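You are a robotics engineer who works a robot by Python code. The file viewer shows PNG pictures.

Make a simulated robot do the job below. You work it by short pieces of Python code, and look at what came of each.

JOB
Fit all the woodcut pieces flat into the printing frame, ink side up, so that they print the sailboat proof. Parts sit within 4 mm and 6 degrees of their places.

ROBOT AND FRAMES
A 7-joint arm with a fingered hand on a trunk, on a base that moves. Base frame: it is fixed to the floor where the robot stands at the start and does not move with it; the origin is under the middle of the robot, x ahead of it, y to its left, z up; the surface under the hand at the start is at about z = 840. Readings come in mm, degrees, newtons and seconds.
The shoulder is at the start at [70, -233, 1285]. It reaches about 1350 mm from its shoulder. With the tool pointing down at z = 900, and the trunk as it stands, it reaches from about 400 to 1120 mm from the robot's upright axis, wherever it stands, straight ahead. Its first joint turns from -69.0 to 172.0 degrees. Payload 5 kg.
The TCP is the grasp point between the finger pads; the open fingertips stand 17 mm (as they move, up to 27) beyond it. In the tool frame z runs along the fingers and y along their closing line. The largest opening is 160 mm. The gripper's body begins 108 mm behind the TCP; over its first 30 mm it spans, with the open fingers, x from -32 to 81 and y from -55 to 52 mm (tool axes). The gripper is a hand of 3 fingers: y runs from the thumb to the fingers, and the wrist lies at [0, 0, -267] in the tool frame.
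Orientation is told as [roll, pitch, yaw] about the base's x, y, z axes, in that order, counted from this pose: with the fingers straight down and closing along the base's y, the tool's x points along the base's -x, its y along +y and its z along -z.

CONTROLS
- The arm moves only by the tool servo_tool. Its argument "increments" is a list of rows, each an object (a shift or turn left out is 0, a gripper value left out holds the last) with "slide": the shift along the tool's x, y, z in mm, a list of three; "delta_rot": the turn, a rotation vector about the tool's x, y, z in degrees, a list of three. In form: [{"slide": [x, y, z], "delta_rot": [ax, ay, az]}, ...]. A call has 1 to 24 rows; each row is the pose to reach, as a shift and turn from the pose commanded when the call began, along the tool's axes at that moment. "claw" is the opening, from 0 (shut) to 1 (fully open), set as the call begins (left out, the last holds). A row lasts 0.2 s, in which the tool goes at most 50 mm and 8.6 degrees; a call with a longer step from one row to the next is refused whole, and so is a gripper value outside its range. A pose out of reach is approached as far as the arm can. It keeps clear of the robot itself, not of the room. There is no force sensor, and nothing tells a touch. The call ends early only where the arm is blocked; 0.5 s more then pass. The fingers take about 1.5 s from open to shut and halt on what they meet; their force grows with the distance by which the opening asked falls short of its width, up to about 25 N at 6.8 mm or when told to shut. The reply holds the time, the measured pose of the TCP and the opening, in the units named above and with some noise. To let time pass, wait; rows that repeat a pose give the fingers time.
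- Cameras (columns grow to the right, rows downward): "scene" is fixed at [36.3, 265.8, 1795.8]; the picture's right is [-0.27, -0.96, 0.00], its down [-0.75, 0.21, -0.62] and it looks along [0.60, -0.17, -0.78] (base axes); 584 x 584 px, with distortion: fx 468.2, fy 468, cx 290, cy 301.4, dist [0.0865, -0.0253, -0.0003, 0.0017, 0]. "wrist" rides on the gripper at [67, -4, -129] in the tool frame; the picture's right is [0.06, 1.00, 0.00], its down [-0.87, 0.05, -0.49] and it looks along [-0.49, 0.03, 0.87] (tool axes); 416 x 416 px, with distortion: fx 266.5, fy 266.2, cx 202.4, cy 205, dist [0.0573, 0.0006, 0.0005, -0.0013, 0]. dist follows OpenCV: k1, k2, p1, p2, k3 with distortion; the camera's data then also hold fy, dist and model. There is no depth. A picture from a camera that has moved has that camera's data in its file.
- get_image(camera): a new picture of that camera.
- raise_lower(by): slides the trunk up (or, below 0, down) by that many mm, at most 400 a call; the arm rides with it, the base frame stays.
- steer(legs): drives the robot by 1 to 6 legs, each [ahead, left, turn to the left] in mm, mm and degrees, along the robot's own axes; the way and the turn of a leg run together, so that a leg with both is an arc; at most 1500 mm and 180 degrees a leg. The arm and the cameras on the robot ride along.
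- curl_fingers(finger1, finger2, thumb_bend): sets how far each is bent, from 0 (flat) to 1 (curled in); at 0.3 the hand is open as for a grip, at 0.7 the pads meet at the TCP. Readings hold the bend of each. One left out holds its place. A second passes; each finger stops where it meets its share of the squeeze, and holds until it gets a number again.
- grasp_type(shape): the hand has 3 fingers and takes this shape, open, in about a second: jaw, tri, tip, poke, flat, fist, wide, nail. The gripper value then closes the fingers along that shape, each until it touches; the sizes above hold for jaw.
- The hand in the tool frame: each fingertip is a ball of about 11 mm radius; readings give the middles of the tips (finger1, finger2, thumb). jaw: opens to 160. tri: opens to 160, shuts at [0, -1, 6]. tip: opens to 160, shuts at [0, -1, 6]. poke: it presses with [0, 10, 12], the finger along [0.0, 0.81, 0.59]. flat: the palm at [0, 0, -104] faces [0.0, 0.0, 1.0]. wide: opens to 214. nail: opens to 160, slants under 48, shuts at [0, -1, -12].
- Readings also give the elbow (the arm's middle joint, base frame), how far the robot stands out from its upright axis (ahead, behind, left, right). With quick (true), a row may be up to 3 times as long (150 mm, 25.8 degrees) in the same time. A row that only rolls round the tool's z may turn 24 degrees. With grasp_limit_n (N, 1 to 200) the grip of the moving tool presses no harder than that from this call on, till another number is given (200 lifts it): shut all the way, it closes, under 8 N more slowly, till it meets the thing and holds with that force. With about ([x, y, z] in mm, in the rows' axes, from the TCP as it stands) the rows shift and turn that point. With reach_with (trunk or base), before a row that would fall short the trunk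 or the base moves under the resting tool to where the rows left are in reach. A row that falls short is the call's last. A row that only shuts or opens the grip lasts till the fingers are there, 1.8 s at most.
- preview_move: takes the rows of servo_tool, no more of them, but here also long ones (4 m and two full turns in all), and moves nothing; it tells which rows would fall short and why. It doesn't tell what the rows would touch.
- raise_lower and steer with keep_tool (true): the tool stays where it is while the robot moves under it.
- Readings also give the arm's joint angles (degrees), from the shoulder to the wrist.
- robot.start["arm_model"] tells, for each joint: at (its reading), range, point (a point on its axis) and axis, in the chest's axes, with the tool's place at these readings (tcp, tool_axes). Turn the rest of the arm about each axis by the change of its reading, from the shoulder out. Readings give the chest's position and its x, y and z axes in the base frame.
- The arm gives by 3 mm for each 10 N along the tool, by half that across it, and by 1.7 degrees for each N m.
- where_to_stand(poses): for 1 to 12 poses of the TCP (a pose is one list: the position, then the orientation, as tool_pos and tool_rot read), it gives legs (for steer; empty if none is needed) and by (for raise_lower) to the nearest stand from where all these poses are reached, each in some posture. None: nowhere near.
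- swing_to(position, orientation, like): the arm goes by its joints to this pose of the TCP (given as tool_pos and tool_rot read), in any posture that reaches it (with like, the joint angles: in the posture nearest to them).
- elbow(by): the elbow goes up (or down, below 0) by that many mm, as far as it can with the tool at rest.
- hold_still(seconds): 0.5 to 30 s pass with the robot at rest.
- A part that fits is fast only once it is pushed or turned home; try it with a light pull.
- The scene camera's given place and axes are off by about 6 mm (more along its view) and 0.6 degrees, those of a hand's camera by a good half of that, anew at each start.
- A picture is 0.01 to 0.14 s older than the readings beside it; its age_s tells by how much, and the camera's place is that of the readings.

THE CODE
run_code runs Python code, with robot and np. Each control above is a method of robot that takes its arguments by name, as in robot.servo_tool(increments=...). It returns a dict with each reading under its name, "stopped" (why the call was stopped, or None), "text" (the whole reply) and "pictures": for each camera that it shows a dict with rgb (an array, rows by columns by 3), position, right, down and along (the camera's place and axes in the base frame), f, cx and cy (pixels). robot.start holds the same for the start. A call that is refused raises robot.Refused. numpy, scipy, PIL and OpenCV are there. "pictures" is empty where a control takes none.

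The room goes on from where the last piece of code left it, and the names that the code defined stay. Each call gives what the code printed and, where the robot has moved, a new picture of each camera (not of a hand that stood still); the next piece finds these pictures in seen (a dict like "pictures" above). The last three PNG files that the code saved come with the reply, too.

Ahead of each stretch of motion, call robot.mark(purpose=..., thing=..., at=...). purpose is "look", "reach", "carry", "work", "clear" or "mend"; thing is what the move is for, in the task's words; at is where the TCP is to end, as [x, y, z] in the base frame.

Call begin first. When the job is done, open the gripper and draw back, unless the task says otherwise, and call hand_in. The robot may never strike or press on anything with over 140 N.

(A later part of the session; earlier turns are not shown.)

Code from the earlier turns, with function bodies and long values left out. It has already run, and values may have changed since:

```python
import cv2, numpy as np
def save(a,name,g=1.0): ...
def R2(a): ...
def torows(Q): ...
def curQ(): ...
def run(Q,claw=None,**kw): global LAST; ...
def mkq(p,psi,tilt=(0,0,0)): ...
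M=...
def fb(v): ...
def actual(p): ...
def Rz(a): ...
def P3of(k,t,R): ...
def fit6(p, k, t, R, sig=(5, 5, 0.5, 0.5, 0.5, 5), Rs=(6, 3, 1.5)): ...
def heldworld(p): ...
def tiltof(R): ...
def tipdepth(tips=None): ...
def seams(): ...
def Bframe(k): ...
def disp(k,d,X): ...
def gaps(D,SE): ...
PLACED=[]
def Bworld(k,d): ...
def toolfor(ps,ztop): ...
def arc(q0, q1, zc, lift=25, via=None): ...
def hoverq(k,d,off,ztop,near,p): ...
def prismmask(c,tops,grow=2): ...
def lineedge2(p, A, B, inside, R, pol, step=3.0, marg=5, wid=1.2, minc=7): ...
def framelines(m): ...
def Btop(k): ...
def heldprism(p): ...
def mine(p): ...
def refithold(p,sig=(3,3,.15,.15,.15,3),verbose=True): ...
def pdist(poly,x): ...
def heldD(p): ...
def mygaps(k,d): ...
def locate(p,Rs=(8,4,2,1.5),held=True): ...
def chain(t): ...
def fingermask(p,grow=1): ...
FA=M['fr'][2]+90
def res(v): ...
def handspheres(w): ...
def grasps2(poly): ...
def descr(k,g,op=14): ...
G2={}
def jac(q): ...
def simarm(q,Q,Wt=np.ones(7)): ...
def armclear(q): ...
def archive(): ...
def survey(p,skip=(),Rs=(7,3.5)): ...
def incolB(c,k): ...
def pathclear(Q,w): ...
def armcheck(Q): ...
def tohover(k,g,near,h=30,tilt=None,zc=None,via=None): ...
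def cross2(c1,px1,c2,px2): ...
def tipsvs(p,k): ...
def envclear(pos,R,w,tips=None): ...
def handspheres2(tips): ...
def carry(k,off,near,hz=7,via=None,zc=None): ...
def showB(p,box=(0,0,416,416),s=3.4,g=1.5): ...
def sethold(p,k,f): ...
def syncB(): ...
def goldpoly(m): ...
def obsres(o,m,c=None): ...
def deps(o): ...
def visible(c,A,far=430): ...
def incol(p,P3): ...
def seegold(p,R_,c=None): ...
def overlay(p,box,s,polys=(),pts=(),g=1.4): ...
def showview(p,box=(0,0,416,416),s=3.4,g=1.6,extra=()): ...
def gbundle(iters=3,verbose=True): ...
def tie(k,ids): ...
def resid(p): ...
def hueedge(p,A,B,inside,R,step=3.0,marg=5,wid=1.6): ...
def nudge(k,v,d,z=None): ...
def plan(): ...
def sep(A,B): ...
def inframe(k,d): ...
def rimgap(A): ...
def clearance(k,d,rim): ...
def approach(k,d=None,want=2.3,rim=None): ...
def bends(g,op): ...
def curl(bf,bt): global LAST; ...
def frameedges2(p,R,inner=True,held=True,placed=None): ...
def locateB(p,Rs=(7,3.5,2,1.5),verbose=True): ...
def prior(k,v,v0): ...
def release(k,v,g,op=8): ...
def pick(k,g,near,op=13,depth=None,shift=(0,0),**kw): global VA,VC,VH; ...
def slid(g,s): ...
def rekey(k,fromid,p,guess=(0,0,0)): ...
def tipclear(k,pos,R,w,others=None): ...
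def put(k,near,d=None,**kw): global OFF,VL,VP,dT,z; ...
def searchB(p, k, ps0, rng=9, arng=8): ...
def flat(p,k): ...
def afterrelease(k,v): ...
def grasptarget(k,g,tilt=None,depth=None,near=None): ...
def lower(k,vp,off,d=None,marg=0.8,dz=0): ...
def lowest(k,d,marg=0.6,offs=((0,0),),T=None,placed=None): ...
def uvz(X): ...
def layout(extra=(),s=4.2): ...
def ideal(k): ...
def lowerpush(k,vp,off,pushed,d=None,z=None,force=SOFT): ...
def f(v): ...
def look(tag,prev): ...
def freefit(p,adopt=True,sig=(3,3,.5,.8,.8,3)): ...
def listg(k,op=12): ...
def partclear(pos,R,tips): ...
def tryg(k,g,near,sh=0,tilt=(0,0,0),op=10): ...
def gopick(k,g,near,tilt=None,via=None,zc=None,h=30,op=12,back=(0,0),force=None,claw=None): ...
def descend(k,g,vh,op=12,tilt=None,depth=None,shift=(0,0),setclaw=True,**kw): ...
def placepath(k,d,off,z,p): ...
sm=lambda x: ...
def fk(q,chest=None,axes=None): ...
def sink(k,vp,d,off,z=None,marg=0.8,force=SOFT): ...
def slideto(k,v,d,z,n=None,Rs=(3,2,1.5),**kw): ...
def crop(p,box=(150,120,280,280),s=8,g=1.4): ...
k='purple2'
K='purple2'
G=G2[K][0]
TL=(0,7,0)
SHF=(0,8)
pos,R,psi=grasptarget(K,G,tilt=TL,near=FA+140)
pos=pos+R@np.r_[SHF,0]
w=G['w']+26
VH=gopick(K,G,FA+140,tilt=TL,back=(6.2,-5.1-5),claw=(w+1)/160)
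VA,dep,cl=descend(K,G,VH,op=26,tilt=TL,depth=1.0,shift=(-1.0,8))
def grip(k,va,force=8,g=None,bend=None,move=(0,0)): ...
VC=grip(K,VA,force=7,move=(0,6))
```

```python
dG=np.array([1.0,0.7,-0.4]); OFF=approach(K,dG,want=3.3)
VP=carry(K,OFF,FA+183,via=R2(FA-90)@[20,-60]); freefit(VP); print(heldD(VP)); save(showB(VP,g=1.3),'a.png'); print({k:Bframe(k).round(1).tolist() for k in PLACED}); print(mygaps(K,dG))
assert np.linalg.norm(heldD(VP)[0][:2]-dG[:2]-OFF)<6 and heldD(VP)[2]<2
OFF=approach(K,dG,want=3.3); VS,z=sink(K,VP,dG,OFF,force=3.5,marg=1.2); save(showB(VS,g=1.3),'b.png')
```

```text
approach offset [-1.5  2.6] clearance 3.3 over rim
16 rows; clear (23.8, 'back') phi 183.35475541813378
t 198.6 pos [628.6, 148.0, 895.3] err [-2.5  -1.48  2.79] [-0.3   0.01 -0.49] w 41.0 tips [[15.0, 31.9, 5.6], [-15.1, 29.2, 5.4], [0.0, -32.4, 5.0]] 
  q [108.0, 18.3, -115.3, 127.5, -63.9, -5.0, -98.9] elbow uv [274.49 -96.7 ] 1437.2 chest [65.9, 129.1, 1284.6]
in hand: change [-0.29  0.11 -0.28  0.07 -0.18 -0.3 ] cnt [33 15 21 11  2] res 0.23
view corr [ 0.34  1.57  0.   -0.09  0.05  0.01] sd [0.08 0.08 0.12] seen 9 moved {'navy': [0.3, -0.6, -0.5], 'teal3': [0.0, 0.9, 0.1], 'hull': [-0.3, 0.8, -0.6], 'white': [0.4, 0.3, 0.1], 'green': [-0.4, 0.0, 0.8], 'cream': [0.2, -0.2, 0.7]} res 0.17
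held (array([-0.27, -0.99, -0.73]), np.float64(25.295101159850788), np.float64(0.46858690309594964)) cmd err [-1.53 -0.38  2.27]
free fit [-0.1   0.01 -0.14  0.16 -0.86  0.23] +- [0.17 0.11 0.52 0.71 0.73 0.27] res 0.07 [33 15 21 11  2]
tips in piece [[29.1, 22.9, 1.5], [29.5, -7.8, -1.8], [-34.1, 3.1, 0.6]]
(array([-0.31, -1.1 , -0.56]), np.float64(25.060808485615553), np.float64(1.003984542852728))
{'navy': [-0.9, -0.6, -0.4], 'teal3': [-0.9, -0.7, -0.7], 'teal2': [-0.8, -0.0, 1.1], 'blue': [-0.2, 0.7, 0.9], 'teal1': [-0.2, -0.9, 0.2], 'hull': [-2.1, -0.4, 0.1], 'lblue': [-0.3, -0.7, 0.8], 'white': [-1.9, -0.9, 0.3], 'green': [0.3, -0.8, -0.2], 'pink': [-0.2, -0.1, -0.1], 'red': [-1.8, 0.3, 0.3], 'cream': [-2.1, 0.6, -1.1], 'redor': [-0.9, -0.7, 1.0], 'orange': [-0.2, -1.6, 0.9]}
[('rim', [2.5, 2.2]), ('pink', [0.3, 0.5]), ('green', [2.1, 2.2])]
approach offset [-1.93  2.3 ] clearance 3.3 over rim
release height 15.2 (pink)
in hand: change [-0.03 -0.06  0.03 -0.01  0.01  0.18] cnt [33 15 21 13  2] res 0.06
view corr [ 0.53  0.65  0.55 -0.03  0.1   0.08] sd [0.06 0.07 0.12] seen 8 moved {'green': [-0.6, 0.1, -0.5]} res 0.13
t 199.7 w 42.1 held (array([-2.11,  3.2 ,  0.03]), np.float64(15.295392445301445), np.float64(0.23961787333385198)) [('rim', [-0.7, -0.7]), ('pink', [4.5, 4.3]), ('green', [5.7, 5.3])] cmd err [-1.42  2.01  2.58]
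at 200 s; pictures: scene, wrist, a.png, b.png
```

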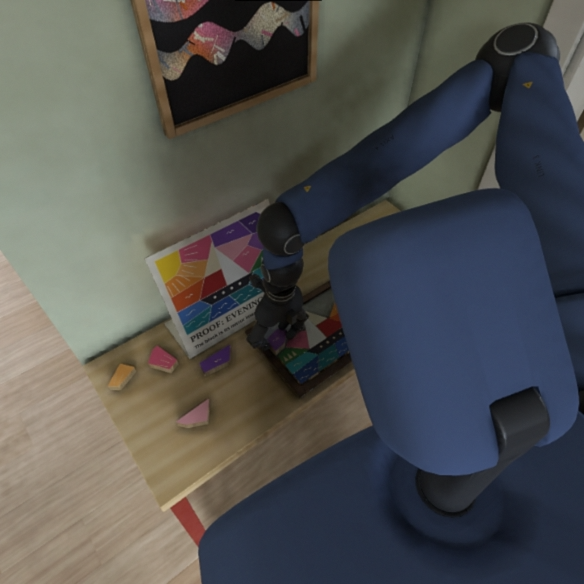

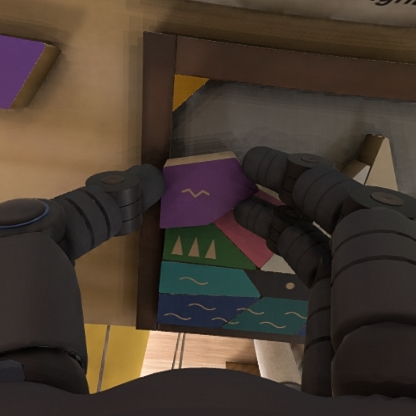

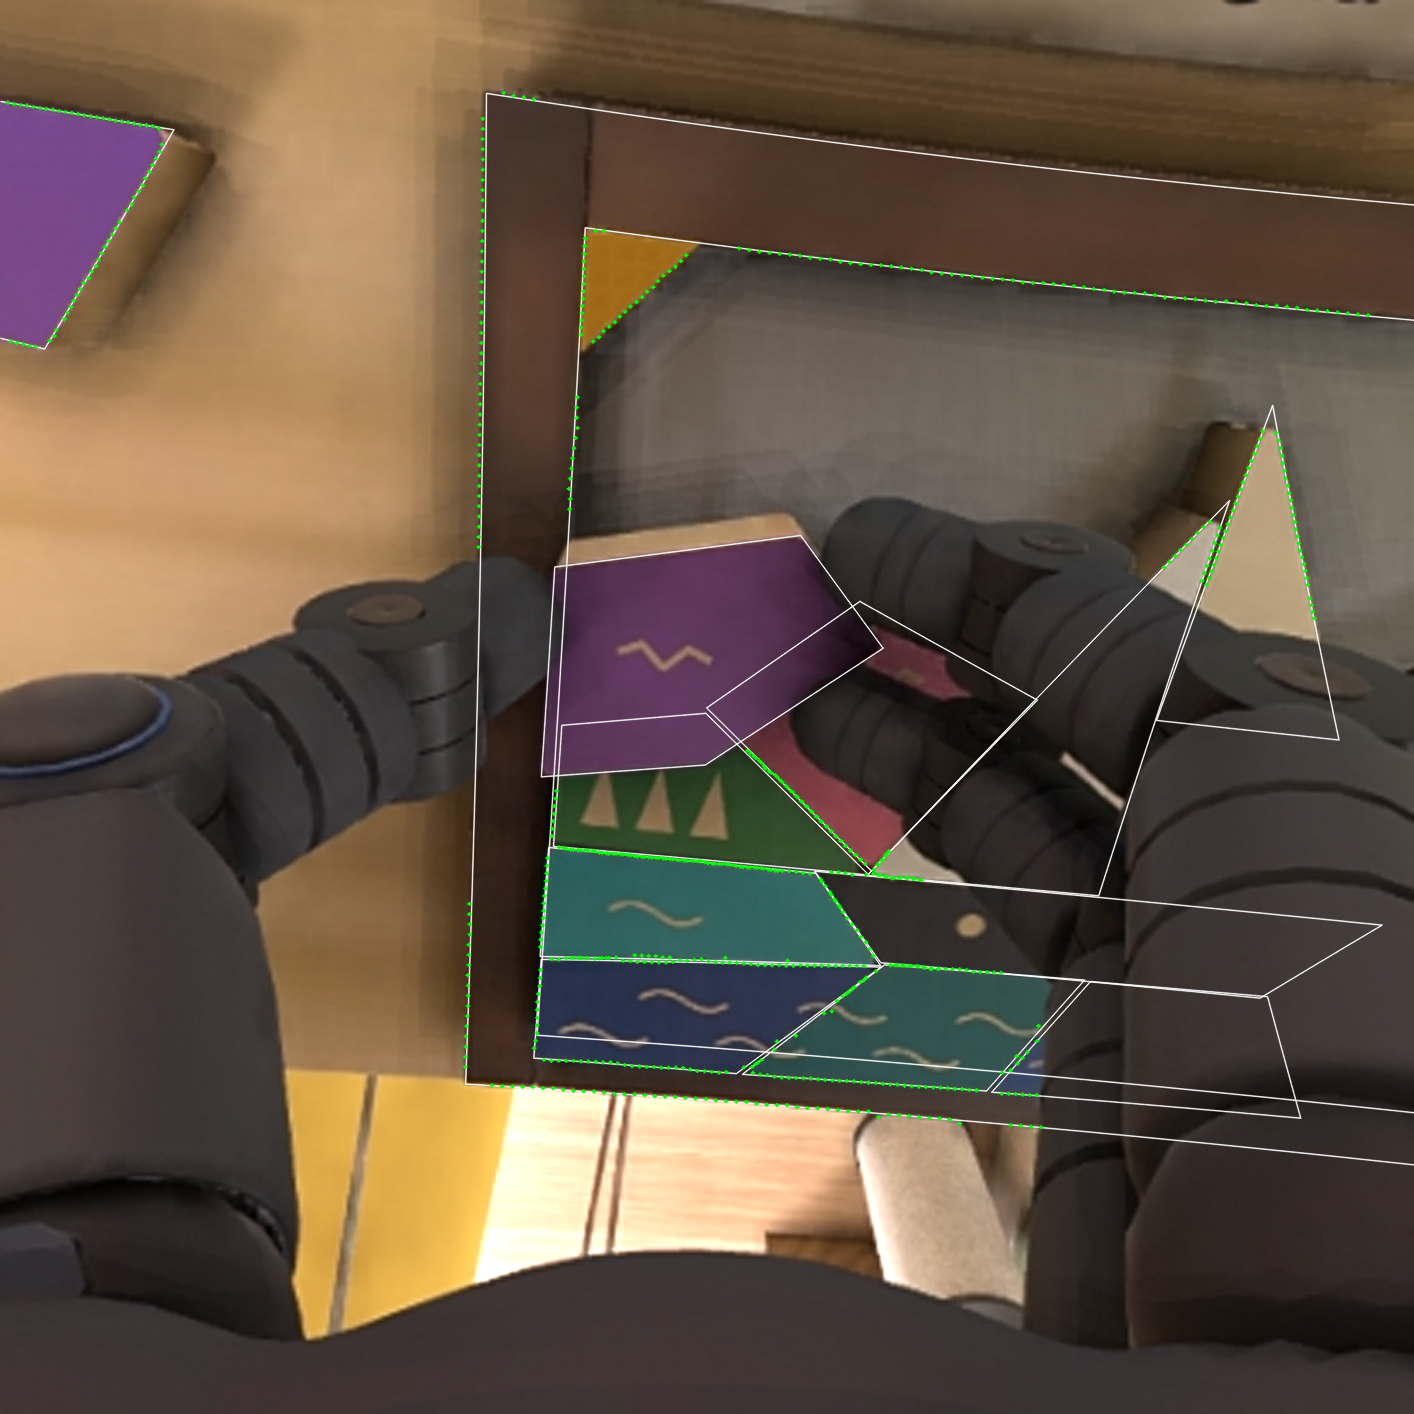

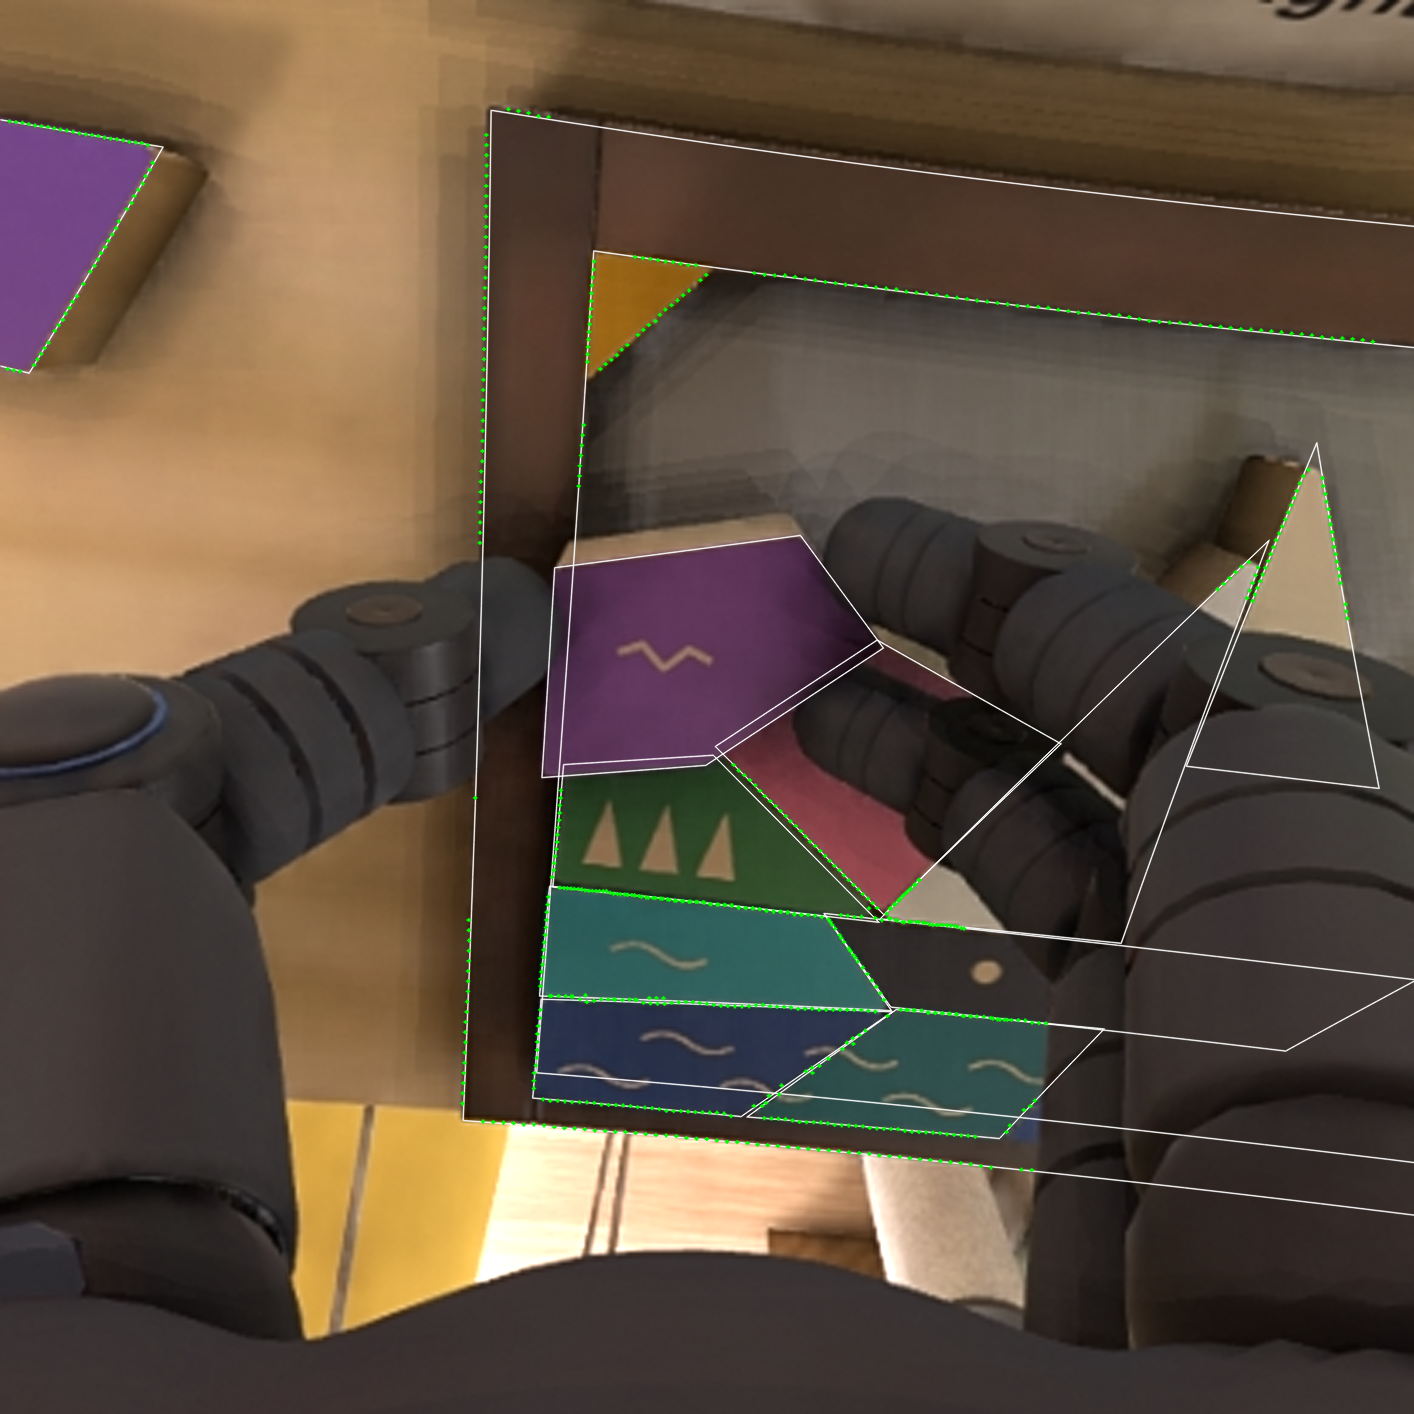

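```python
VL=slideto(K,VS,[1.4,0.2,-0.2],M['zb'][0]+15.2)
dd=heldD(VL); gp=dict(mygaps(K,dd[0]))
if min(gp['rim'])>1.8 and min(min(g) for g in gp.values())>-0.2:
    VR=release(K,VL,G); save(showB(VR,g=1.3),'b.png'); print({k:Bframe(k).round(1).tolist() for k in PLACED})
else: save(showB(VL,g=1.3),'b.png')
```

```text
in hand: change [0.07 0.07 0.   0.01 0.01 0.23] cnt [33 15 21 13  2] res 0.05
view corr [-0.08  0.34  0.78  0.02  0.09  0.01] sd [0.06 0.07 0.12] seen 8 moved {} res 0.14
t 200.6 w 41.5 held (array([0.71, 0.19, 0.27]), np.float64(15.341086900654773), np.float64(0.21161253119195703)) [('rim', [2.0, 2.2]), ('pink', [0.4, 0.1]), ('green', [2.3, 1.7])] cmd err [-1.76  2.6   2.71]
free fit [-0.   -0.05 -0.09  0.3   0.29 -0.12] +- [0.17 0.11 0.5  0.71 0.72 0.28] res 0.06 [33 15 21 13  2]
view corr [-0.1   0.4   0.74 -0.04  0.08  0.02] sd [0.06 0.07 0.11] seen 10 moved {} res 0.14
purple2 flatness: dz 1.8+-0.4 tilt [-4.16 -2.82] +- [0.66 0.67] [25 25 19 14 10] res 0.10
purple2 lies at [1.27 1.18 0.75] shift on release [0.56 0.99 0.47] [('rim', [2.5, 3.0]), ('pink', [1.1, 0.6]), ('green', [3.2, 2.2])]
{'navy': [-0.8, -0.6, -0.4], 'teal3': [-1.0, -0.7, -0.8], 'teal2': [-0.8, -0.0, 1.0], 'blue': [-0.2, 0.7, 0.7], 'teal1': [-0.2, -0.9, 0.2], 'hull': [-2.5, -0.7, -0.4], 'lblue': [-0.3, -0.7, 0.8], 'white': [-1.5, -1.0, 0.2], 'green': [0.1, -1.4, -1.0], 'pink': [0.1, 0.1, 0.0], 'red': [-1.8, 0.3, 0.3], 'cream': [-1.9, 0.7, -0.7], 'redor': [-0.9, -0.7, 1.0], 'orange': [-0.2, -1.6, 0.9], 'purple2': [1.3, 1.2, 0.7]}
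at 202 s; pictures: scene, wrist, b.png
```

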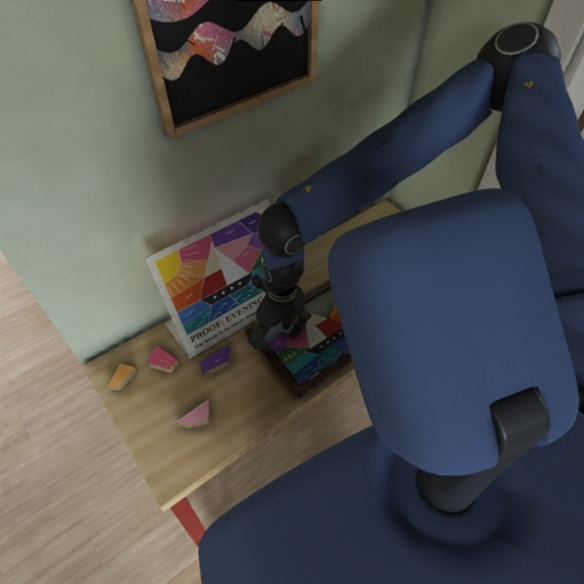

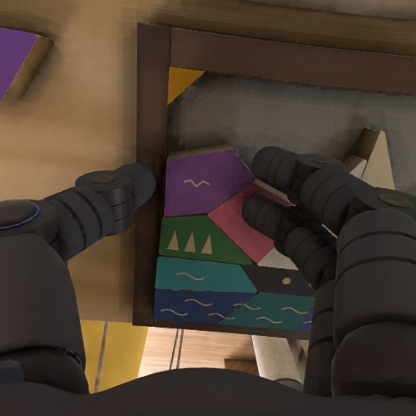

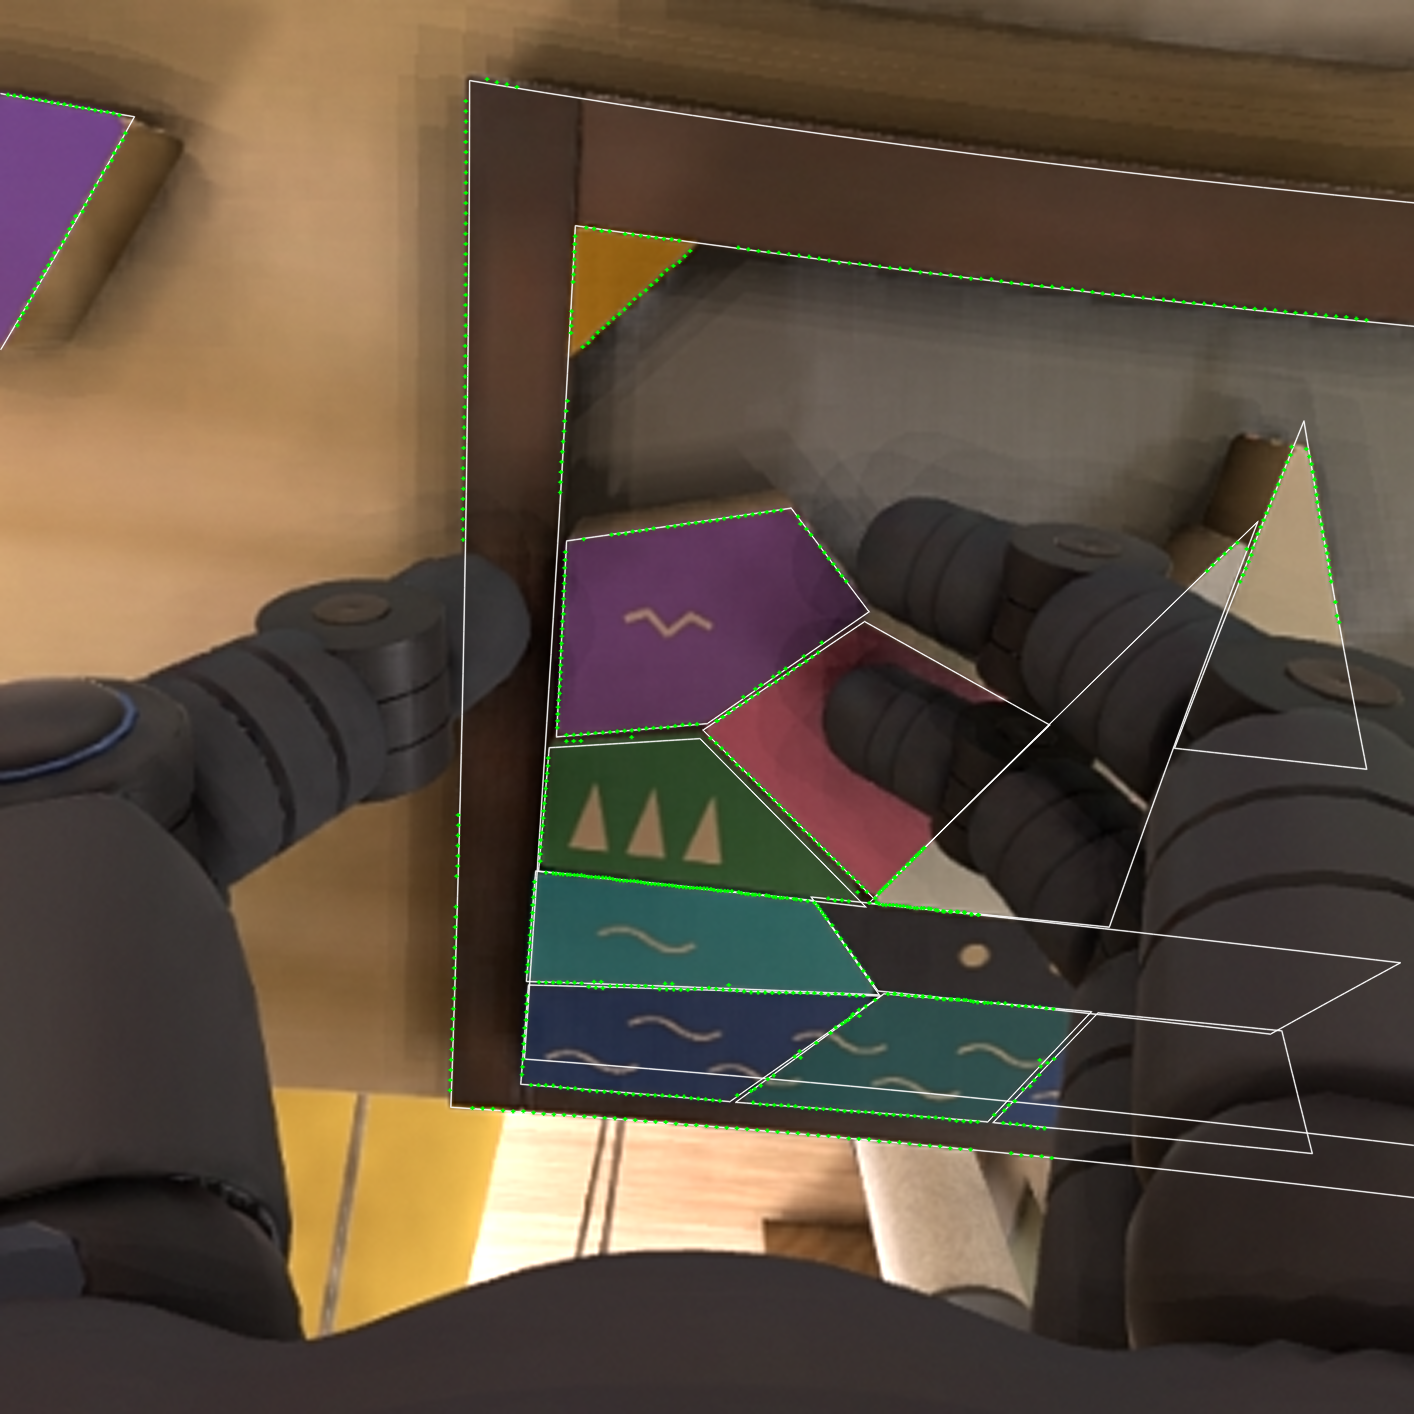

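```python
M['B_green']=Bworld('green',np.array([0.3,-0.6,-1.0])); M['B_hull']=Bworld('hull',np.array([-1.7,-0.4,0.6]))
K='lpink'; G=G2[K][1]; print(descr(K,G,12))
VH=gopick(K,G,FA+98,via=R2(FA-90)@[0,-15]); 
VA,dep,cl=descend(K,G,VH,op=13,depth=0.1)
save(showview(VA,g=1.1),'a.png')
assert dep.min()>-1.0 and dep.max()<2.6 and cl.min()>0.5
VC=grip(K,VA,force=6,g=G); save(showview(VC,extra=[P3of(K,*heldworld(VC))],g=1.1),'a.png')
```

```text
lpink    F k3-m2/k2-k3 T m2-k1 s 6 a [ 47. -35.] at 5 m 8.4 w 32 | pick 98 (96.1, 'stand') (63.8, 'purple1') | place 102 (35.2, 'stand')
13 rows; clear (81.3, 'stand') phi 98 (160, 'casing')
t 205.0 pos [498.8, 353.7, 893.7] err [-3.71  3.93  2.41] [-0.36  0.02 -0.03] w 52.4 tips [[14.4, 37.3, 6.2], [-15.3, 36.6, 5.8], [0.6, -38.8, 5.3]] 
  q [105.3, -6.7, -106.5, 118.9, -67.3, 4.8, 4.2] elbow uv [55.13  7.9 ] 1419.9 chest [64.1, 131.2, 1283.4]
['lpink'] [ 0.54  1.04  0.21 -0.   -0.   -0.02] [-2.8   4.18  3.08]
clear (96.1, 'stand') (63.7, 'purple1')
t 206.3 w 46.9 jaw err [ 0.63 -1.18 -0.64] depth [-0.06 -0.16 -0.97] side gaps [5.08 4.77 7.93] cmd err [-0.21  3.14  2.96]
w 29.2 [[14.8, 22.9, 5.4], [-15.3, 24.7, 6.0], [-0.4, -28.5, 5.8]] piece moved [ 1.15  0.97 -0.08 -0.02  0.02  0.14] cnt [34  0  3 18] res 0.07 tips in piece [[25.8, -20.1, 0.3], [-3.3, -28.1, 0.4], [0.4, 27.1, 1.3]] []
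at 208 s; pictures: scene, wrist, a.png
```

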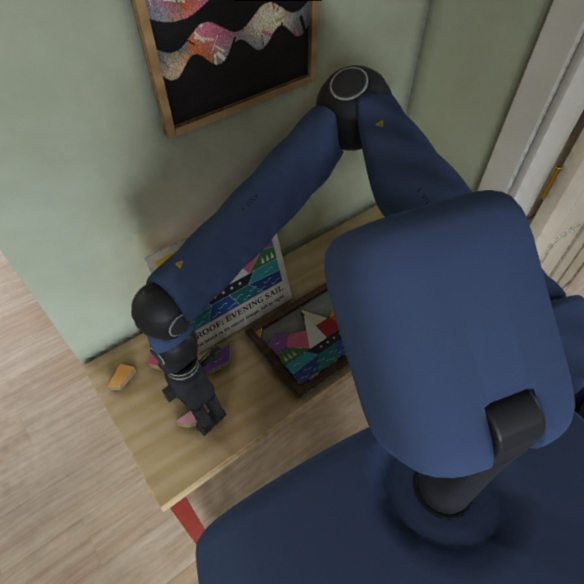

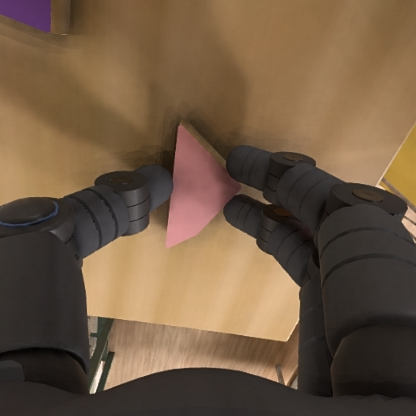

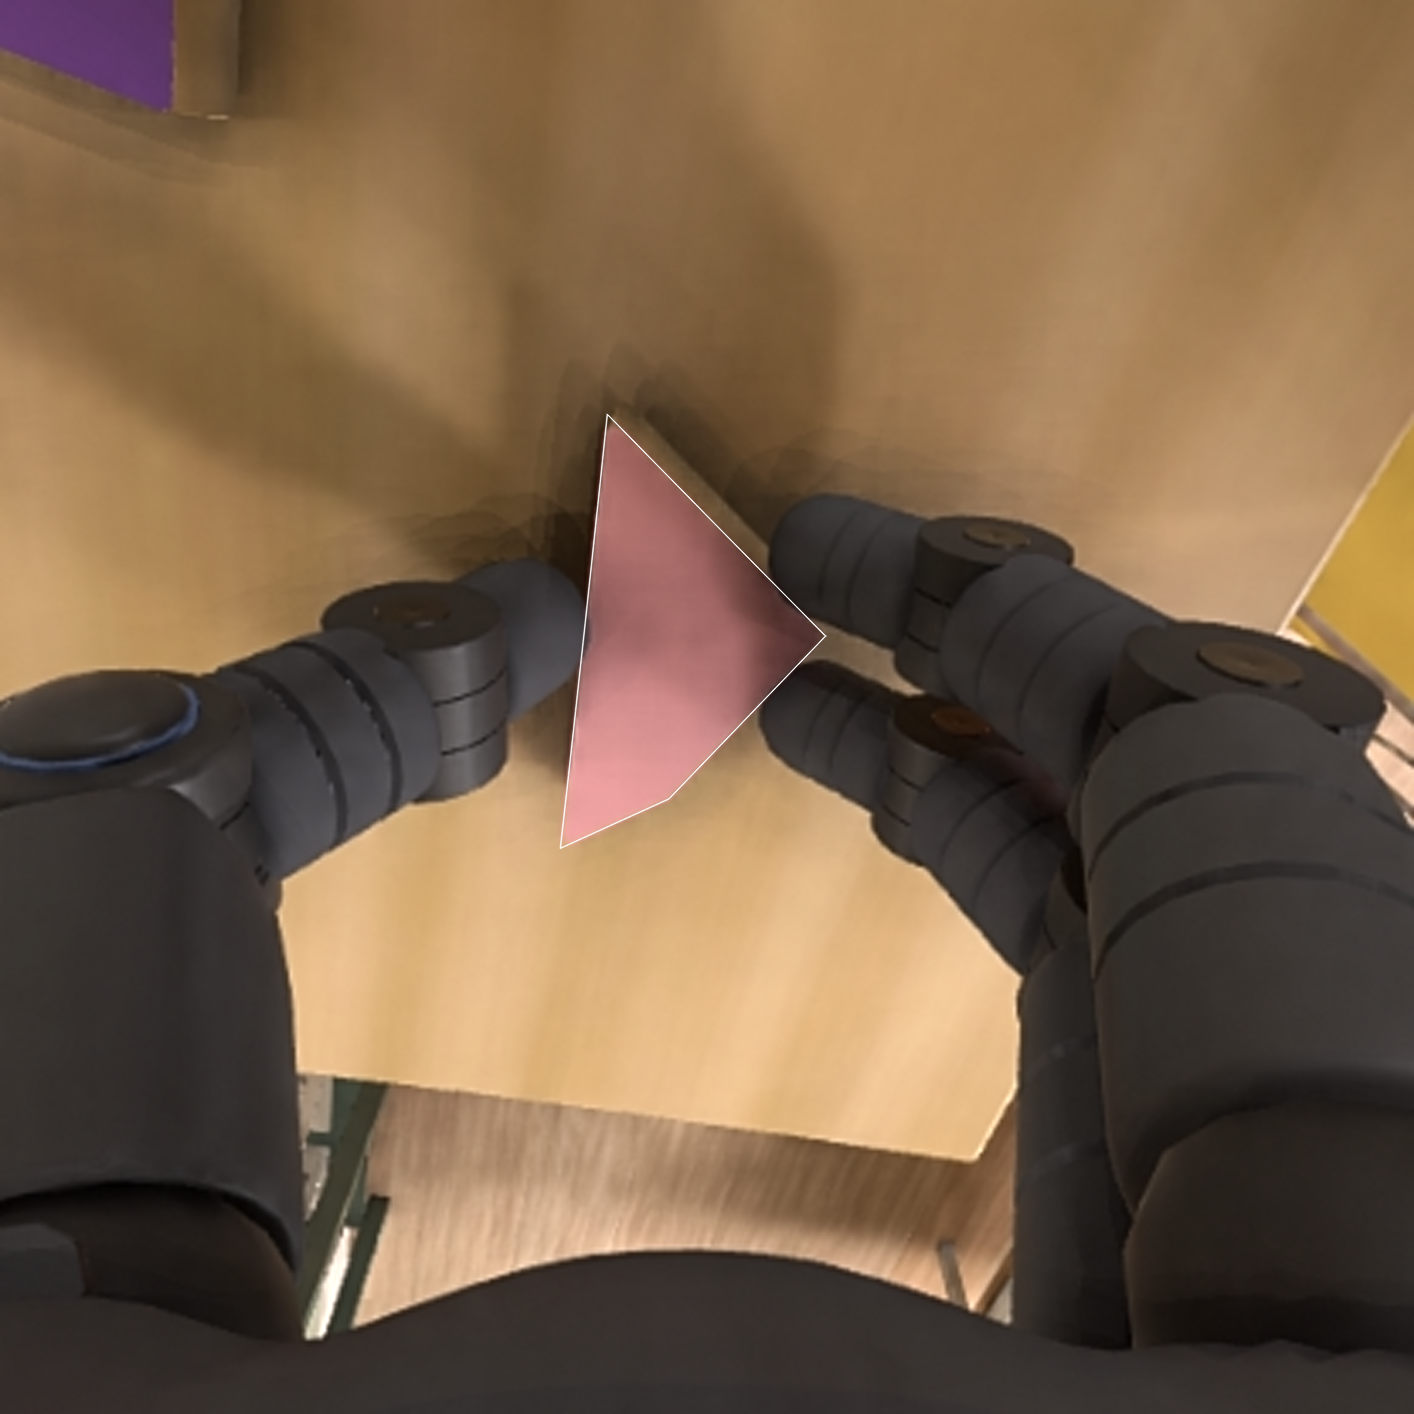

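```python
dG=np.array([-1.1,-1.4,0.0]); OFF=approach(K,dG,want=3.3)
VP=carry(K,OFF,FA+102); freefit(VP); print(heldD(VP)); save(showB(VP,g=1.3),'a.png'); print({k:Bframe(k).round(1).tolist() for k in PLACED}); print(mygaps(K,dG))
assert np.linalg.norm(heldD(VP)[0][:2]-dG[:2]-OFF)<6 and heldD(VP)[2]<2
OFF=approach(K,dG,want=3.3); VS,z=sink(K,VP,dG,OFF,force=5,marg=1.2); freefit(VS,adopt=False); save(showB(VS,g=1.3),'b.png')
```

```text
approach offset [-2.08 11.82] clearance 2.8 over rim
10 rows; clear (32.3, 'stand') phi 102.00673150380601
t 210.1 pos [672.2, 93.1, 895.4] err [-2.36  0.08  1.59] [ 0.05  0.26 -0.1 ] w 27.6 tips [[14.8, 22.9, 5.4], [-14.8, 23.7, 6.0], [0.4, -26.2, 4.8]] 
  q [108.1, 23.6, -116.7, 120.8, -65.1, 4.6, -29.5] elbow uv [ 317.94 -130.85] 1435.5 chest [67.3, 128.2, 1284.4]
in hand: change [-0.5  -0.21  0.03  0.05  0.   -0.95] cnt [24 14 15 24] res 0.07
view corr [ 0.7  -0.29  0.81  0.03 -0.12 -0.05] sd [0.1  0.12 0.15] seen 11 moved {'red': [0.1, 0.5, 0.4], 'cream': [-0.0, 0.4, -0.3]} res 0.14
held (array([-2.54,  8.83, -1.04]), np.float64(24.96678185853625), np.float64(0.25771728431161367)) cmd err [-1.28  1.41  1.41]
free fit [-0.01 -0.05  0.15  0.18 -0.71 -0.07] +- [0.21 0.36 0.95 0.47 1.94 0.26] res 0.06 [22 14 15 24]
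tips in piece [[26.1, -19.2, 0.4], [-2.9, -27.6, 0.4], [-0.1, 27.6, 1.2]]
(array([-2.53,  8.84, -1.03]), np.float64(24.966319056134807), np.float64(0.29552895500648546))
{'navy': [-0.8, -0.6, -0.4], 'teal3': [-0.9, -0.8, -0.8], 'teal2': [-0.7, -0.0, 1.0], 'blue': [-0.4, 0.9, 0.5], 'teal1': [-0.2, -0.9, 0.2], 'hull': [-1.7, -0.2, 0.8], 'lblue': [-0.3, -0.7, 0.8], 'white': [-1.7, -1.0, -0.0], 'green': [0.4, -0.7, -0.7], 'pink': [0.4, -0.0, -0.0], 'red': [-2.2, 0.5, 0.7], 'cream': [-2.3, 0.8, -1.0], 'redor': [-0.9, -0.7, 1.0], 'orange': [-0.4, -1.2, 0.7], 'purple2': [1.4, 1.0, 0.8]}
[('purple2', [-2.6, -3.0]), ('pink', [-1.1, -1.1]), ('white', [0.0, 0.0])]
approach offset [-2.08 11.82] clearance 2.6 over rim
release height 13.0 (white)
in hand: change [ 0.05 -0.    0.09  0.12  0.03 -0.04] cnt [29 13 15  5] res 0.10
view corr [-1.18 -0.59 -0.09  0.08 -0.05  0.  ] sd [0.09 0.12 0.15] seen 10 moved {'green': [-0.1, -0.2, 0.4]} res 0.15
t 210.9 w 26.8 held (array([-3.61,  9.46, -0.18]), np.float64(13.04795087273476), np.float64(0.1857760212693692)) [('purple2', [3.3, 2.7]), ('pink', [8.1, 8.0]), ('white', [7.6, 7.5])] cmd err [-2.41  1.75  2.14]
free fit [ 0.14 -0.29  0.74  0.21 -1.46 -0.06] +- [0.22 0.49 1.34 0.49 2.47 0.17] res 0.06 [27 12 15  5]
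at 211 s; pictures: scene, wrist, a.png, b.png
```

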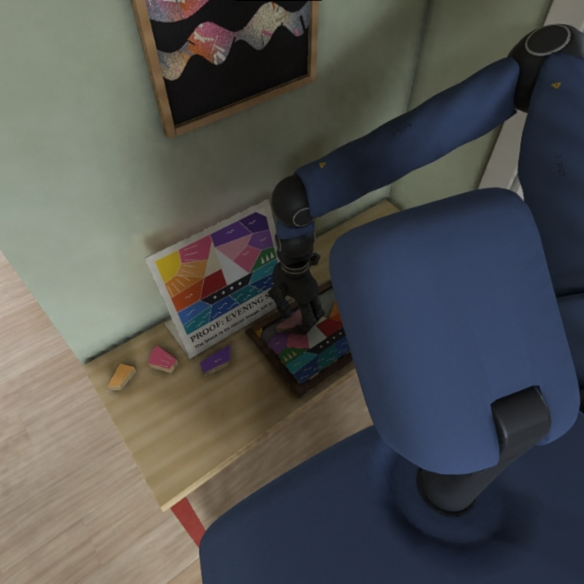

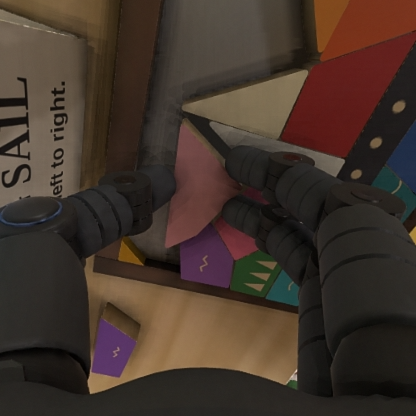

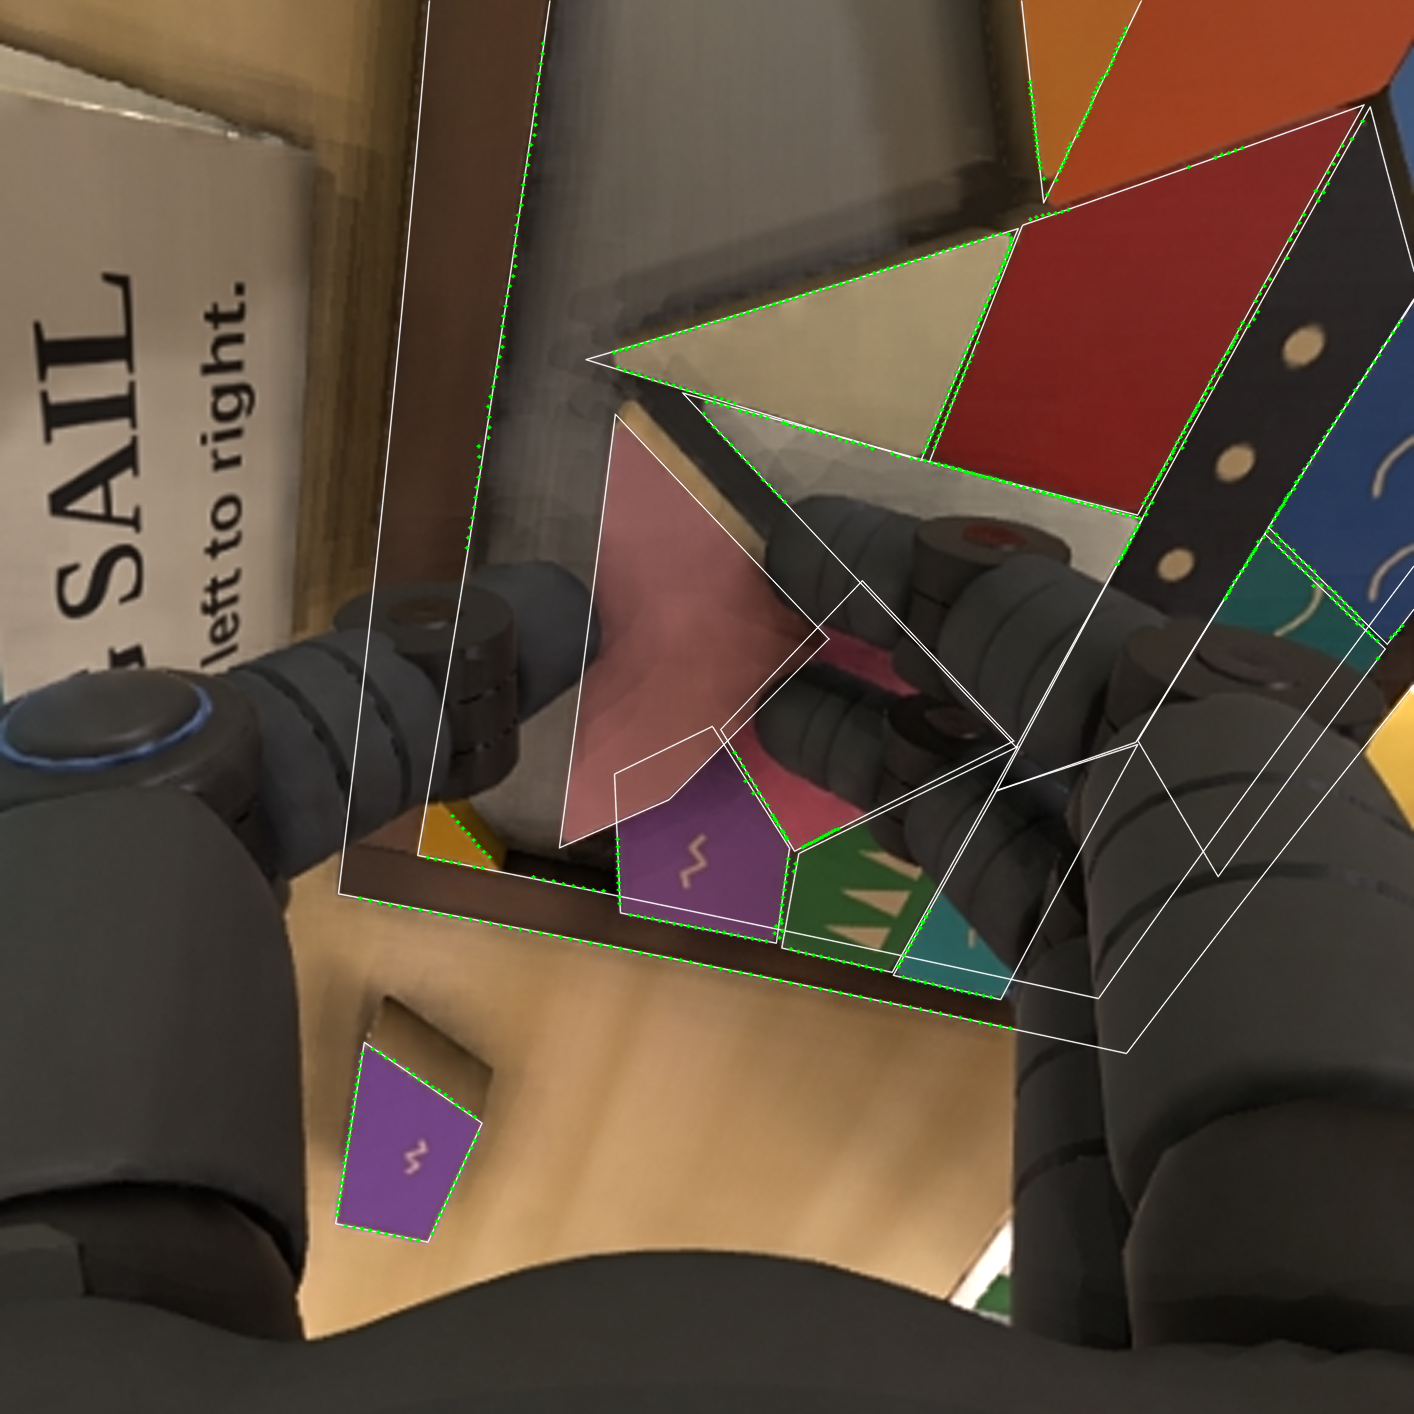

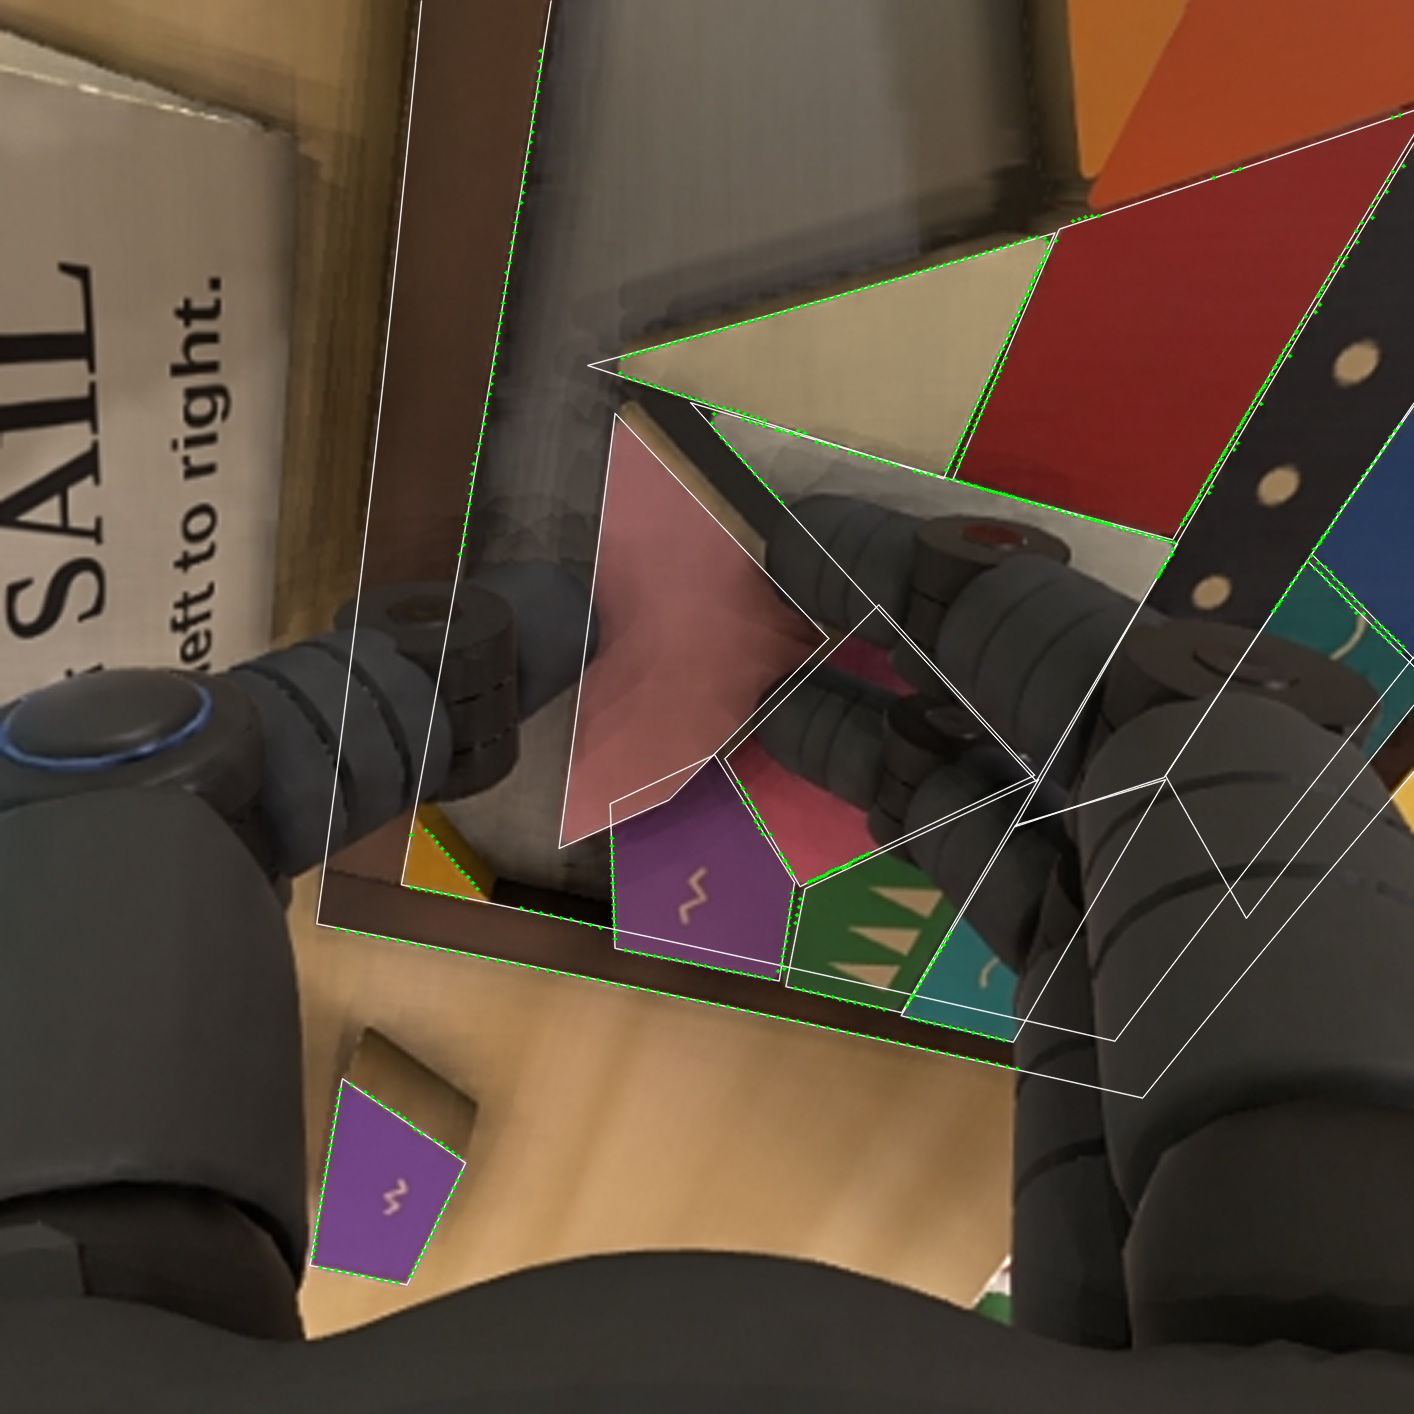

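```python
M['B_purple2']=Bworld('purple2',np.array([0.2,-0.7,0.0])); M['B_pink']=Bworld('pink',np.array([0.0,-0.7,0.0]))
VL=slideto(K,VS,[-1.3,-2.0,0.0],M['zb'][0]+13.0,Rs=(4,2.5,1.5)); save(showB(VL,g=1.3),'b.png'); print({k:Bframe(k).round(1).tolist() for k in PLACED})
```

```text
in hand: change [ 0.11  0.07 -0.03 -0.05 -0.01 -0.12] cnt [19 12 15  3] res 0.06
view corr [ 0.35  1.35 -1.17  0.13 -0.07 -0.08] sd [0.09 0.13 0.14] seen 11 moved {'navy': [0.3, 0.1, -0.4], 'hull': [-0.1, -0.0, 0.4], 'green': [0.4, 0.2, -0.0], 'purple2': [-0.6, 0.1, -0.5]} res 0.16
t 212.6 w 26.8 held (array([-1.34, -0.37, -0.01]), np.float64(13.77209183246623), np.float64(0.14575678817467716)) [('purple2', [0.4, 0.6]), ('pink', [0.5, 0.3]), ('white', [0.6, 0.6])] cmd err [-1.01  2.37  2.94]
free fit [ 0.01  0.05  0.01 -0.38  0.36  0.07] +- [0.16 0.38 1.25 0.49 2.95 0.19] res 0.05 [22 13 15  3]
{'navy': [-0.7, -0.3, -0.8], 'teal3': [-0.7, -0.7, -0.9], 'teal2': [-0.9, 0.1, 1.0], 'blue': [-0.6, 1.0, 0.4], 'teal1': [-0.2, -0.9, 0.2], 'hull': [-1.7, -0.1, 1.5], 'lblue': [-0.3, -0.7, 0.8], 'white': [-1.8, -0.9, 0.0], 'green': [0.5, -0.4, -0.4], 'pink': [-0.1, -0.5, 0.2], 'red': [-2.5, 0.4, 0.5], 'cream': [-2.5, 0.6, -1.2], 'redor': [-0.9, -0.7, 1.0], 'orange': [-0.4, -1.2, 0.7], 'purple2': [-0.1, -1.2, -0.5]}
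at 213 s; pictures: scene, wrist, b.png
```

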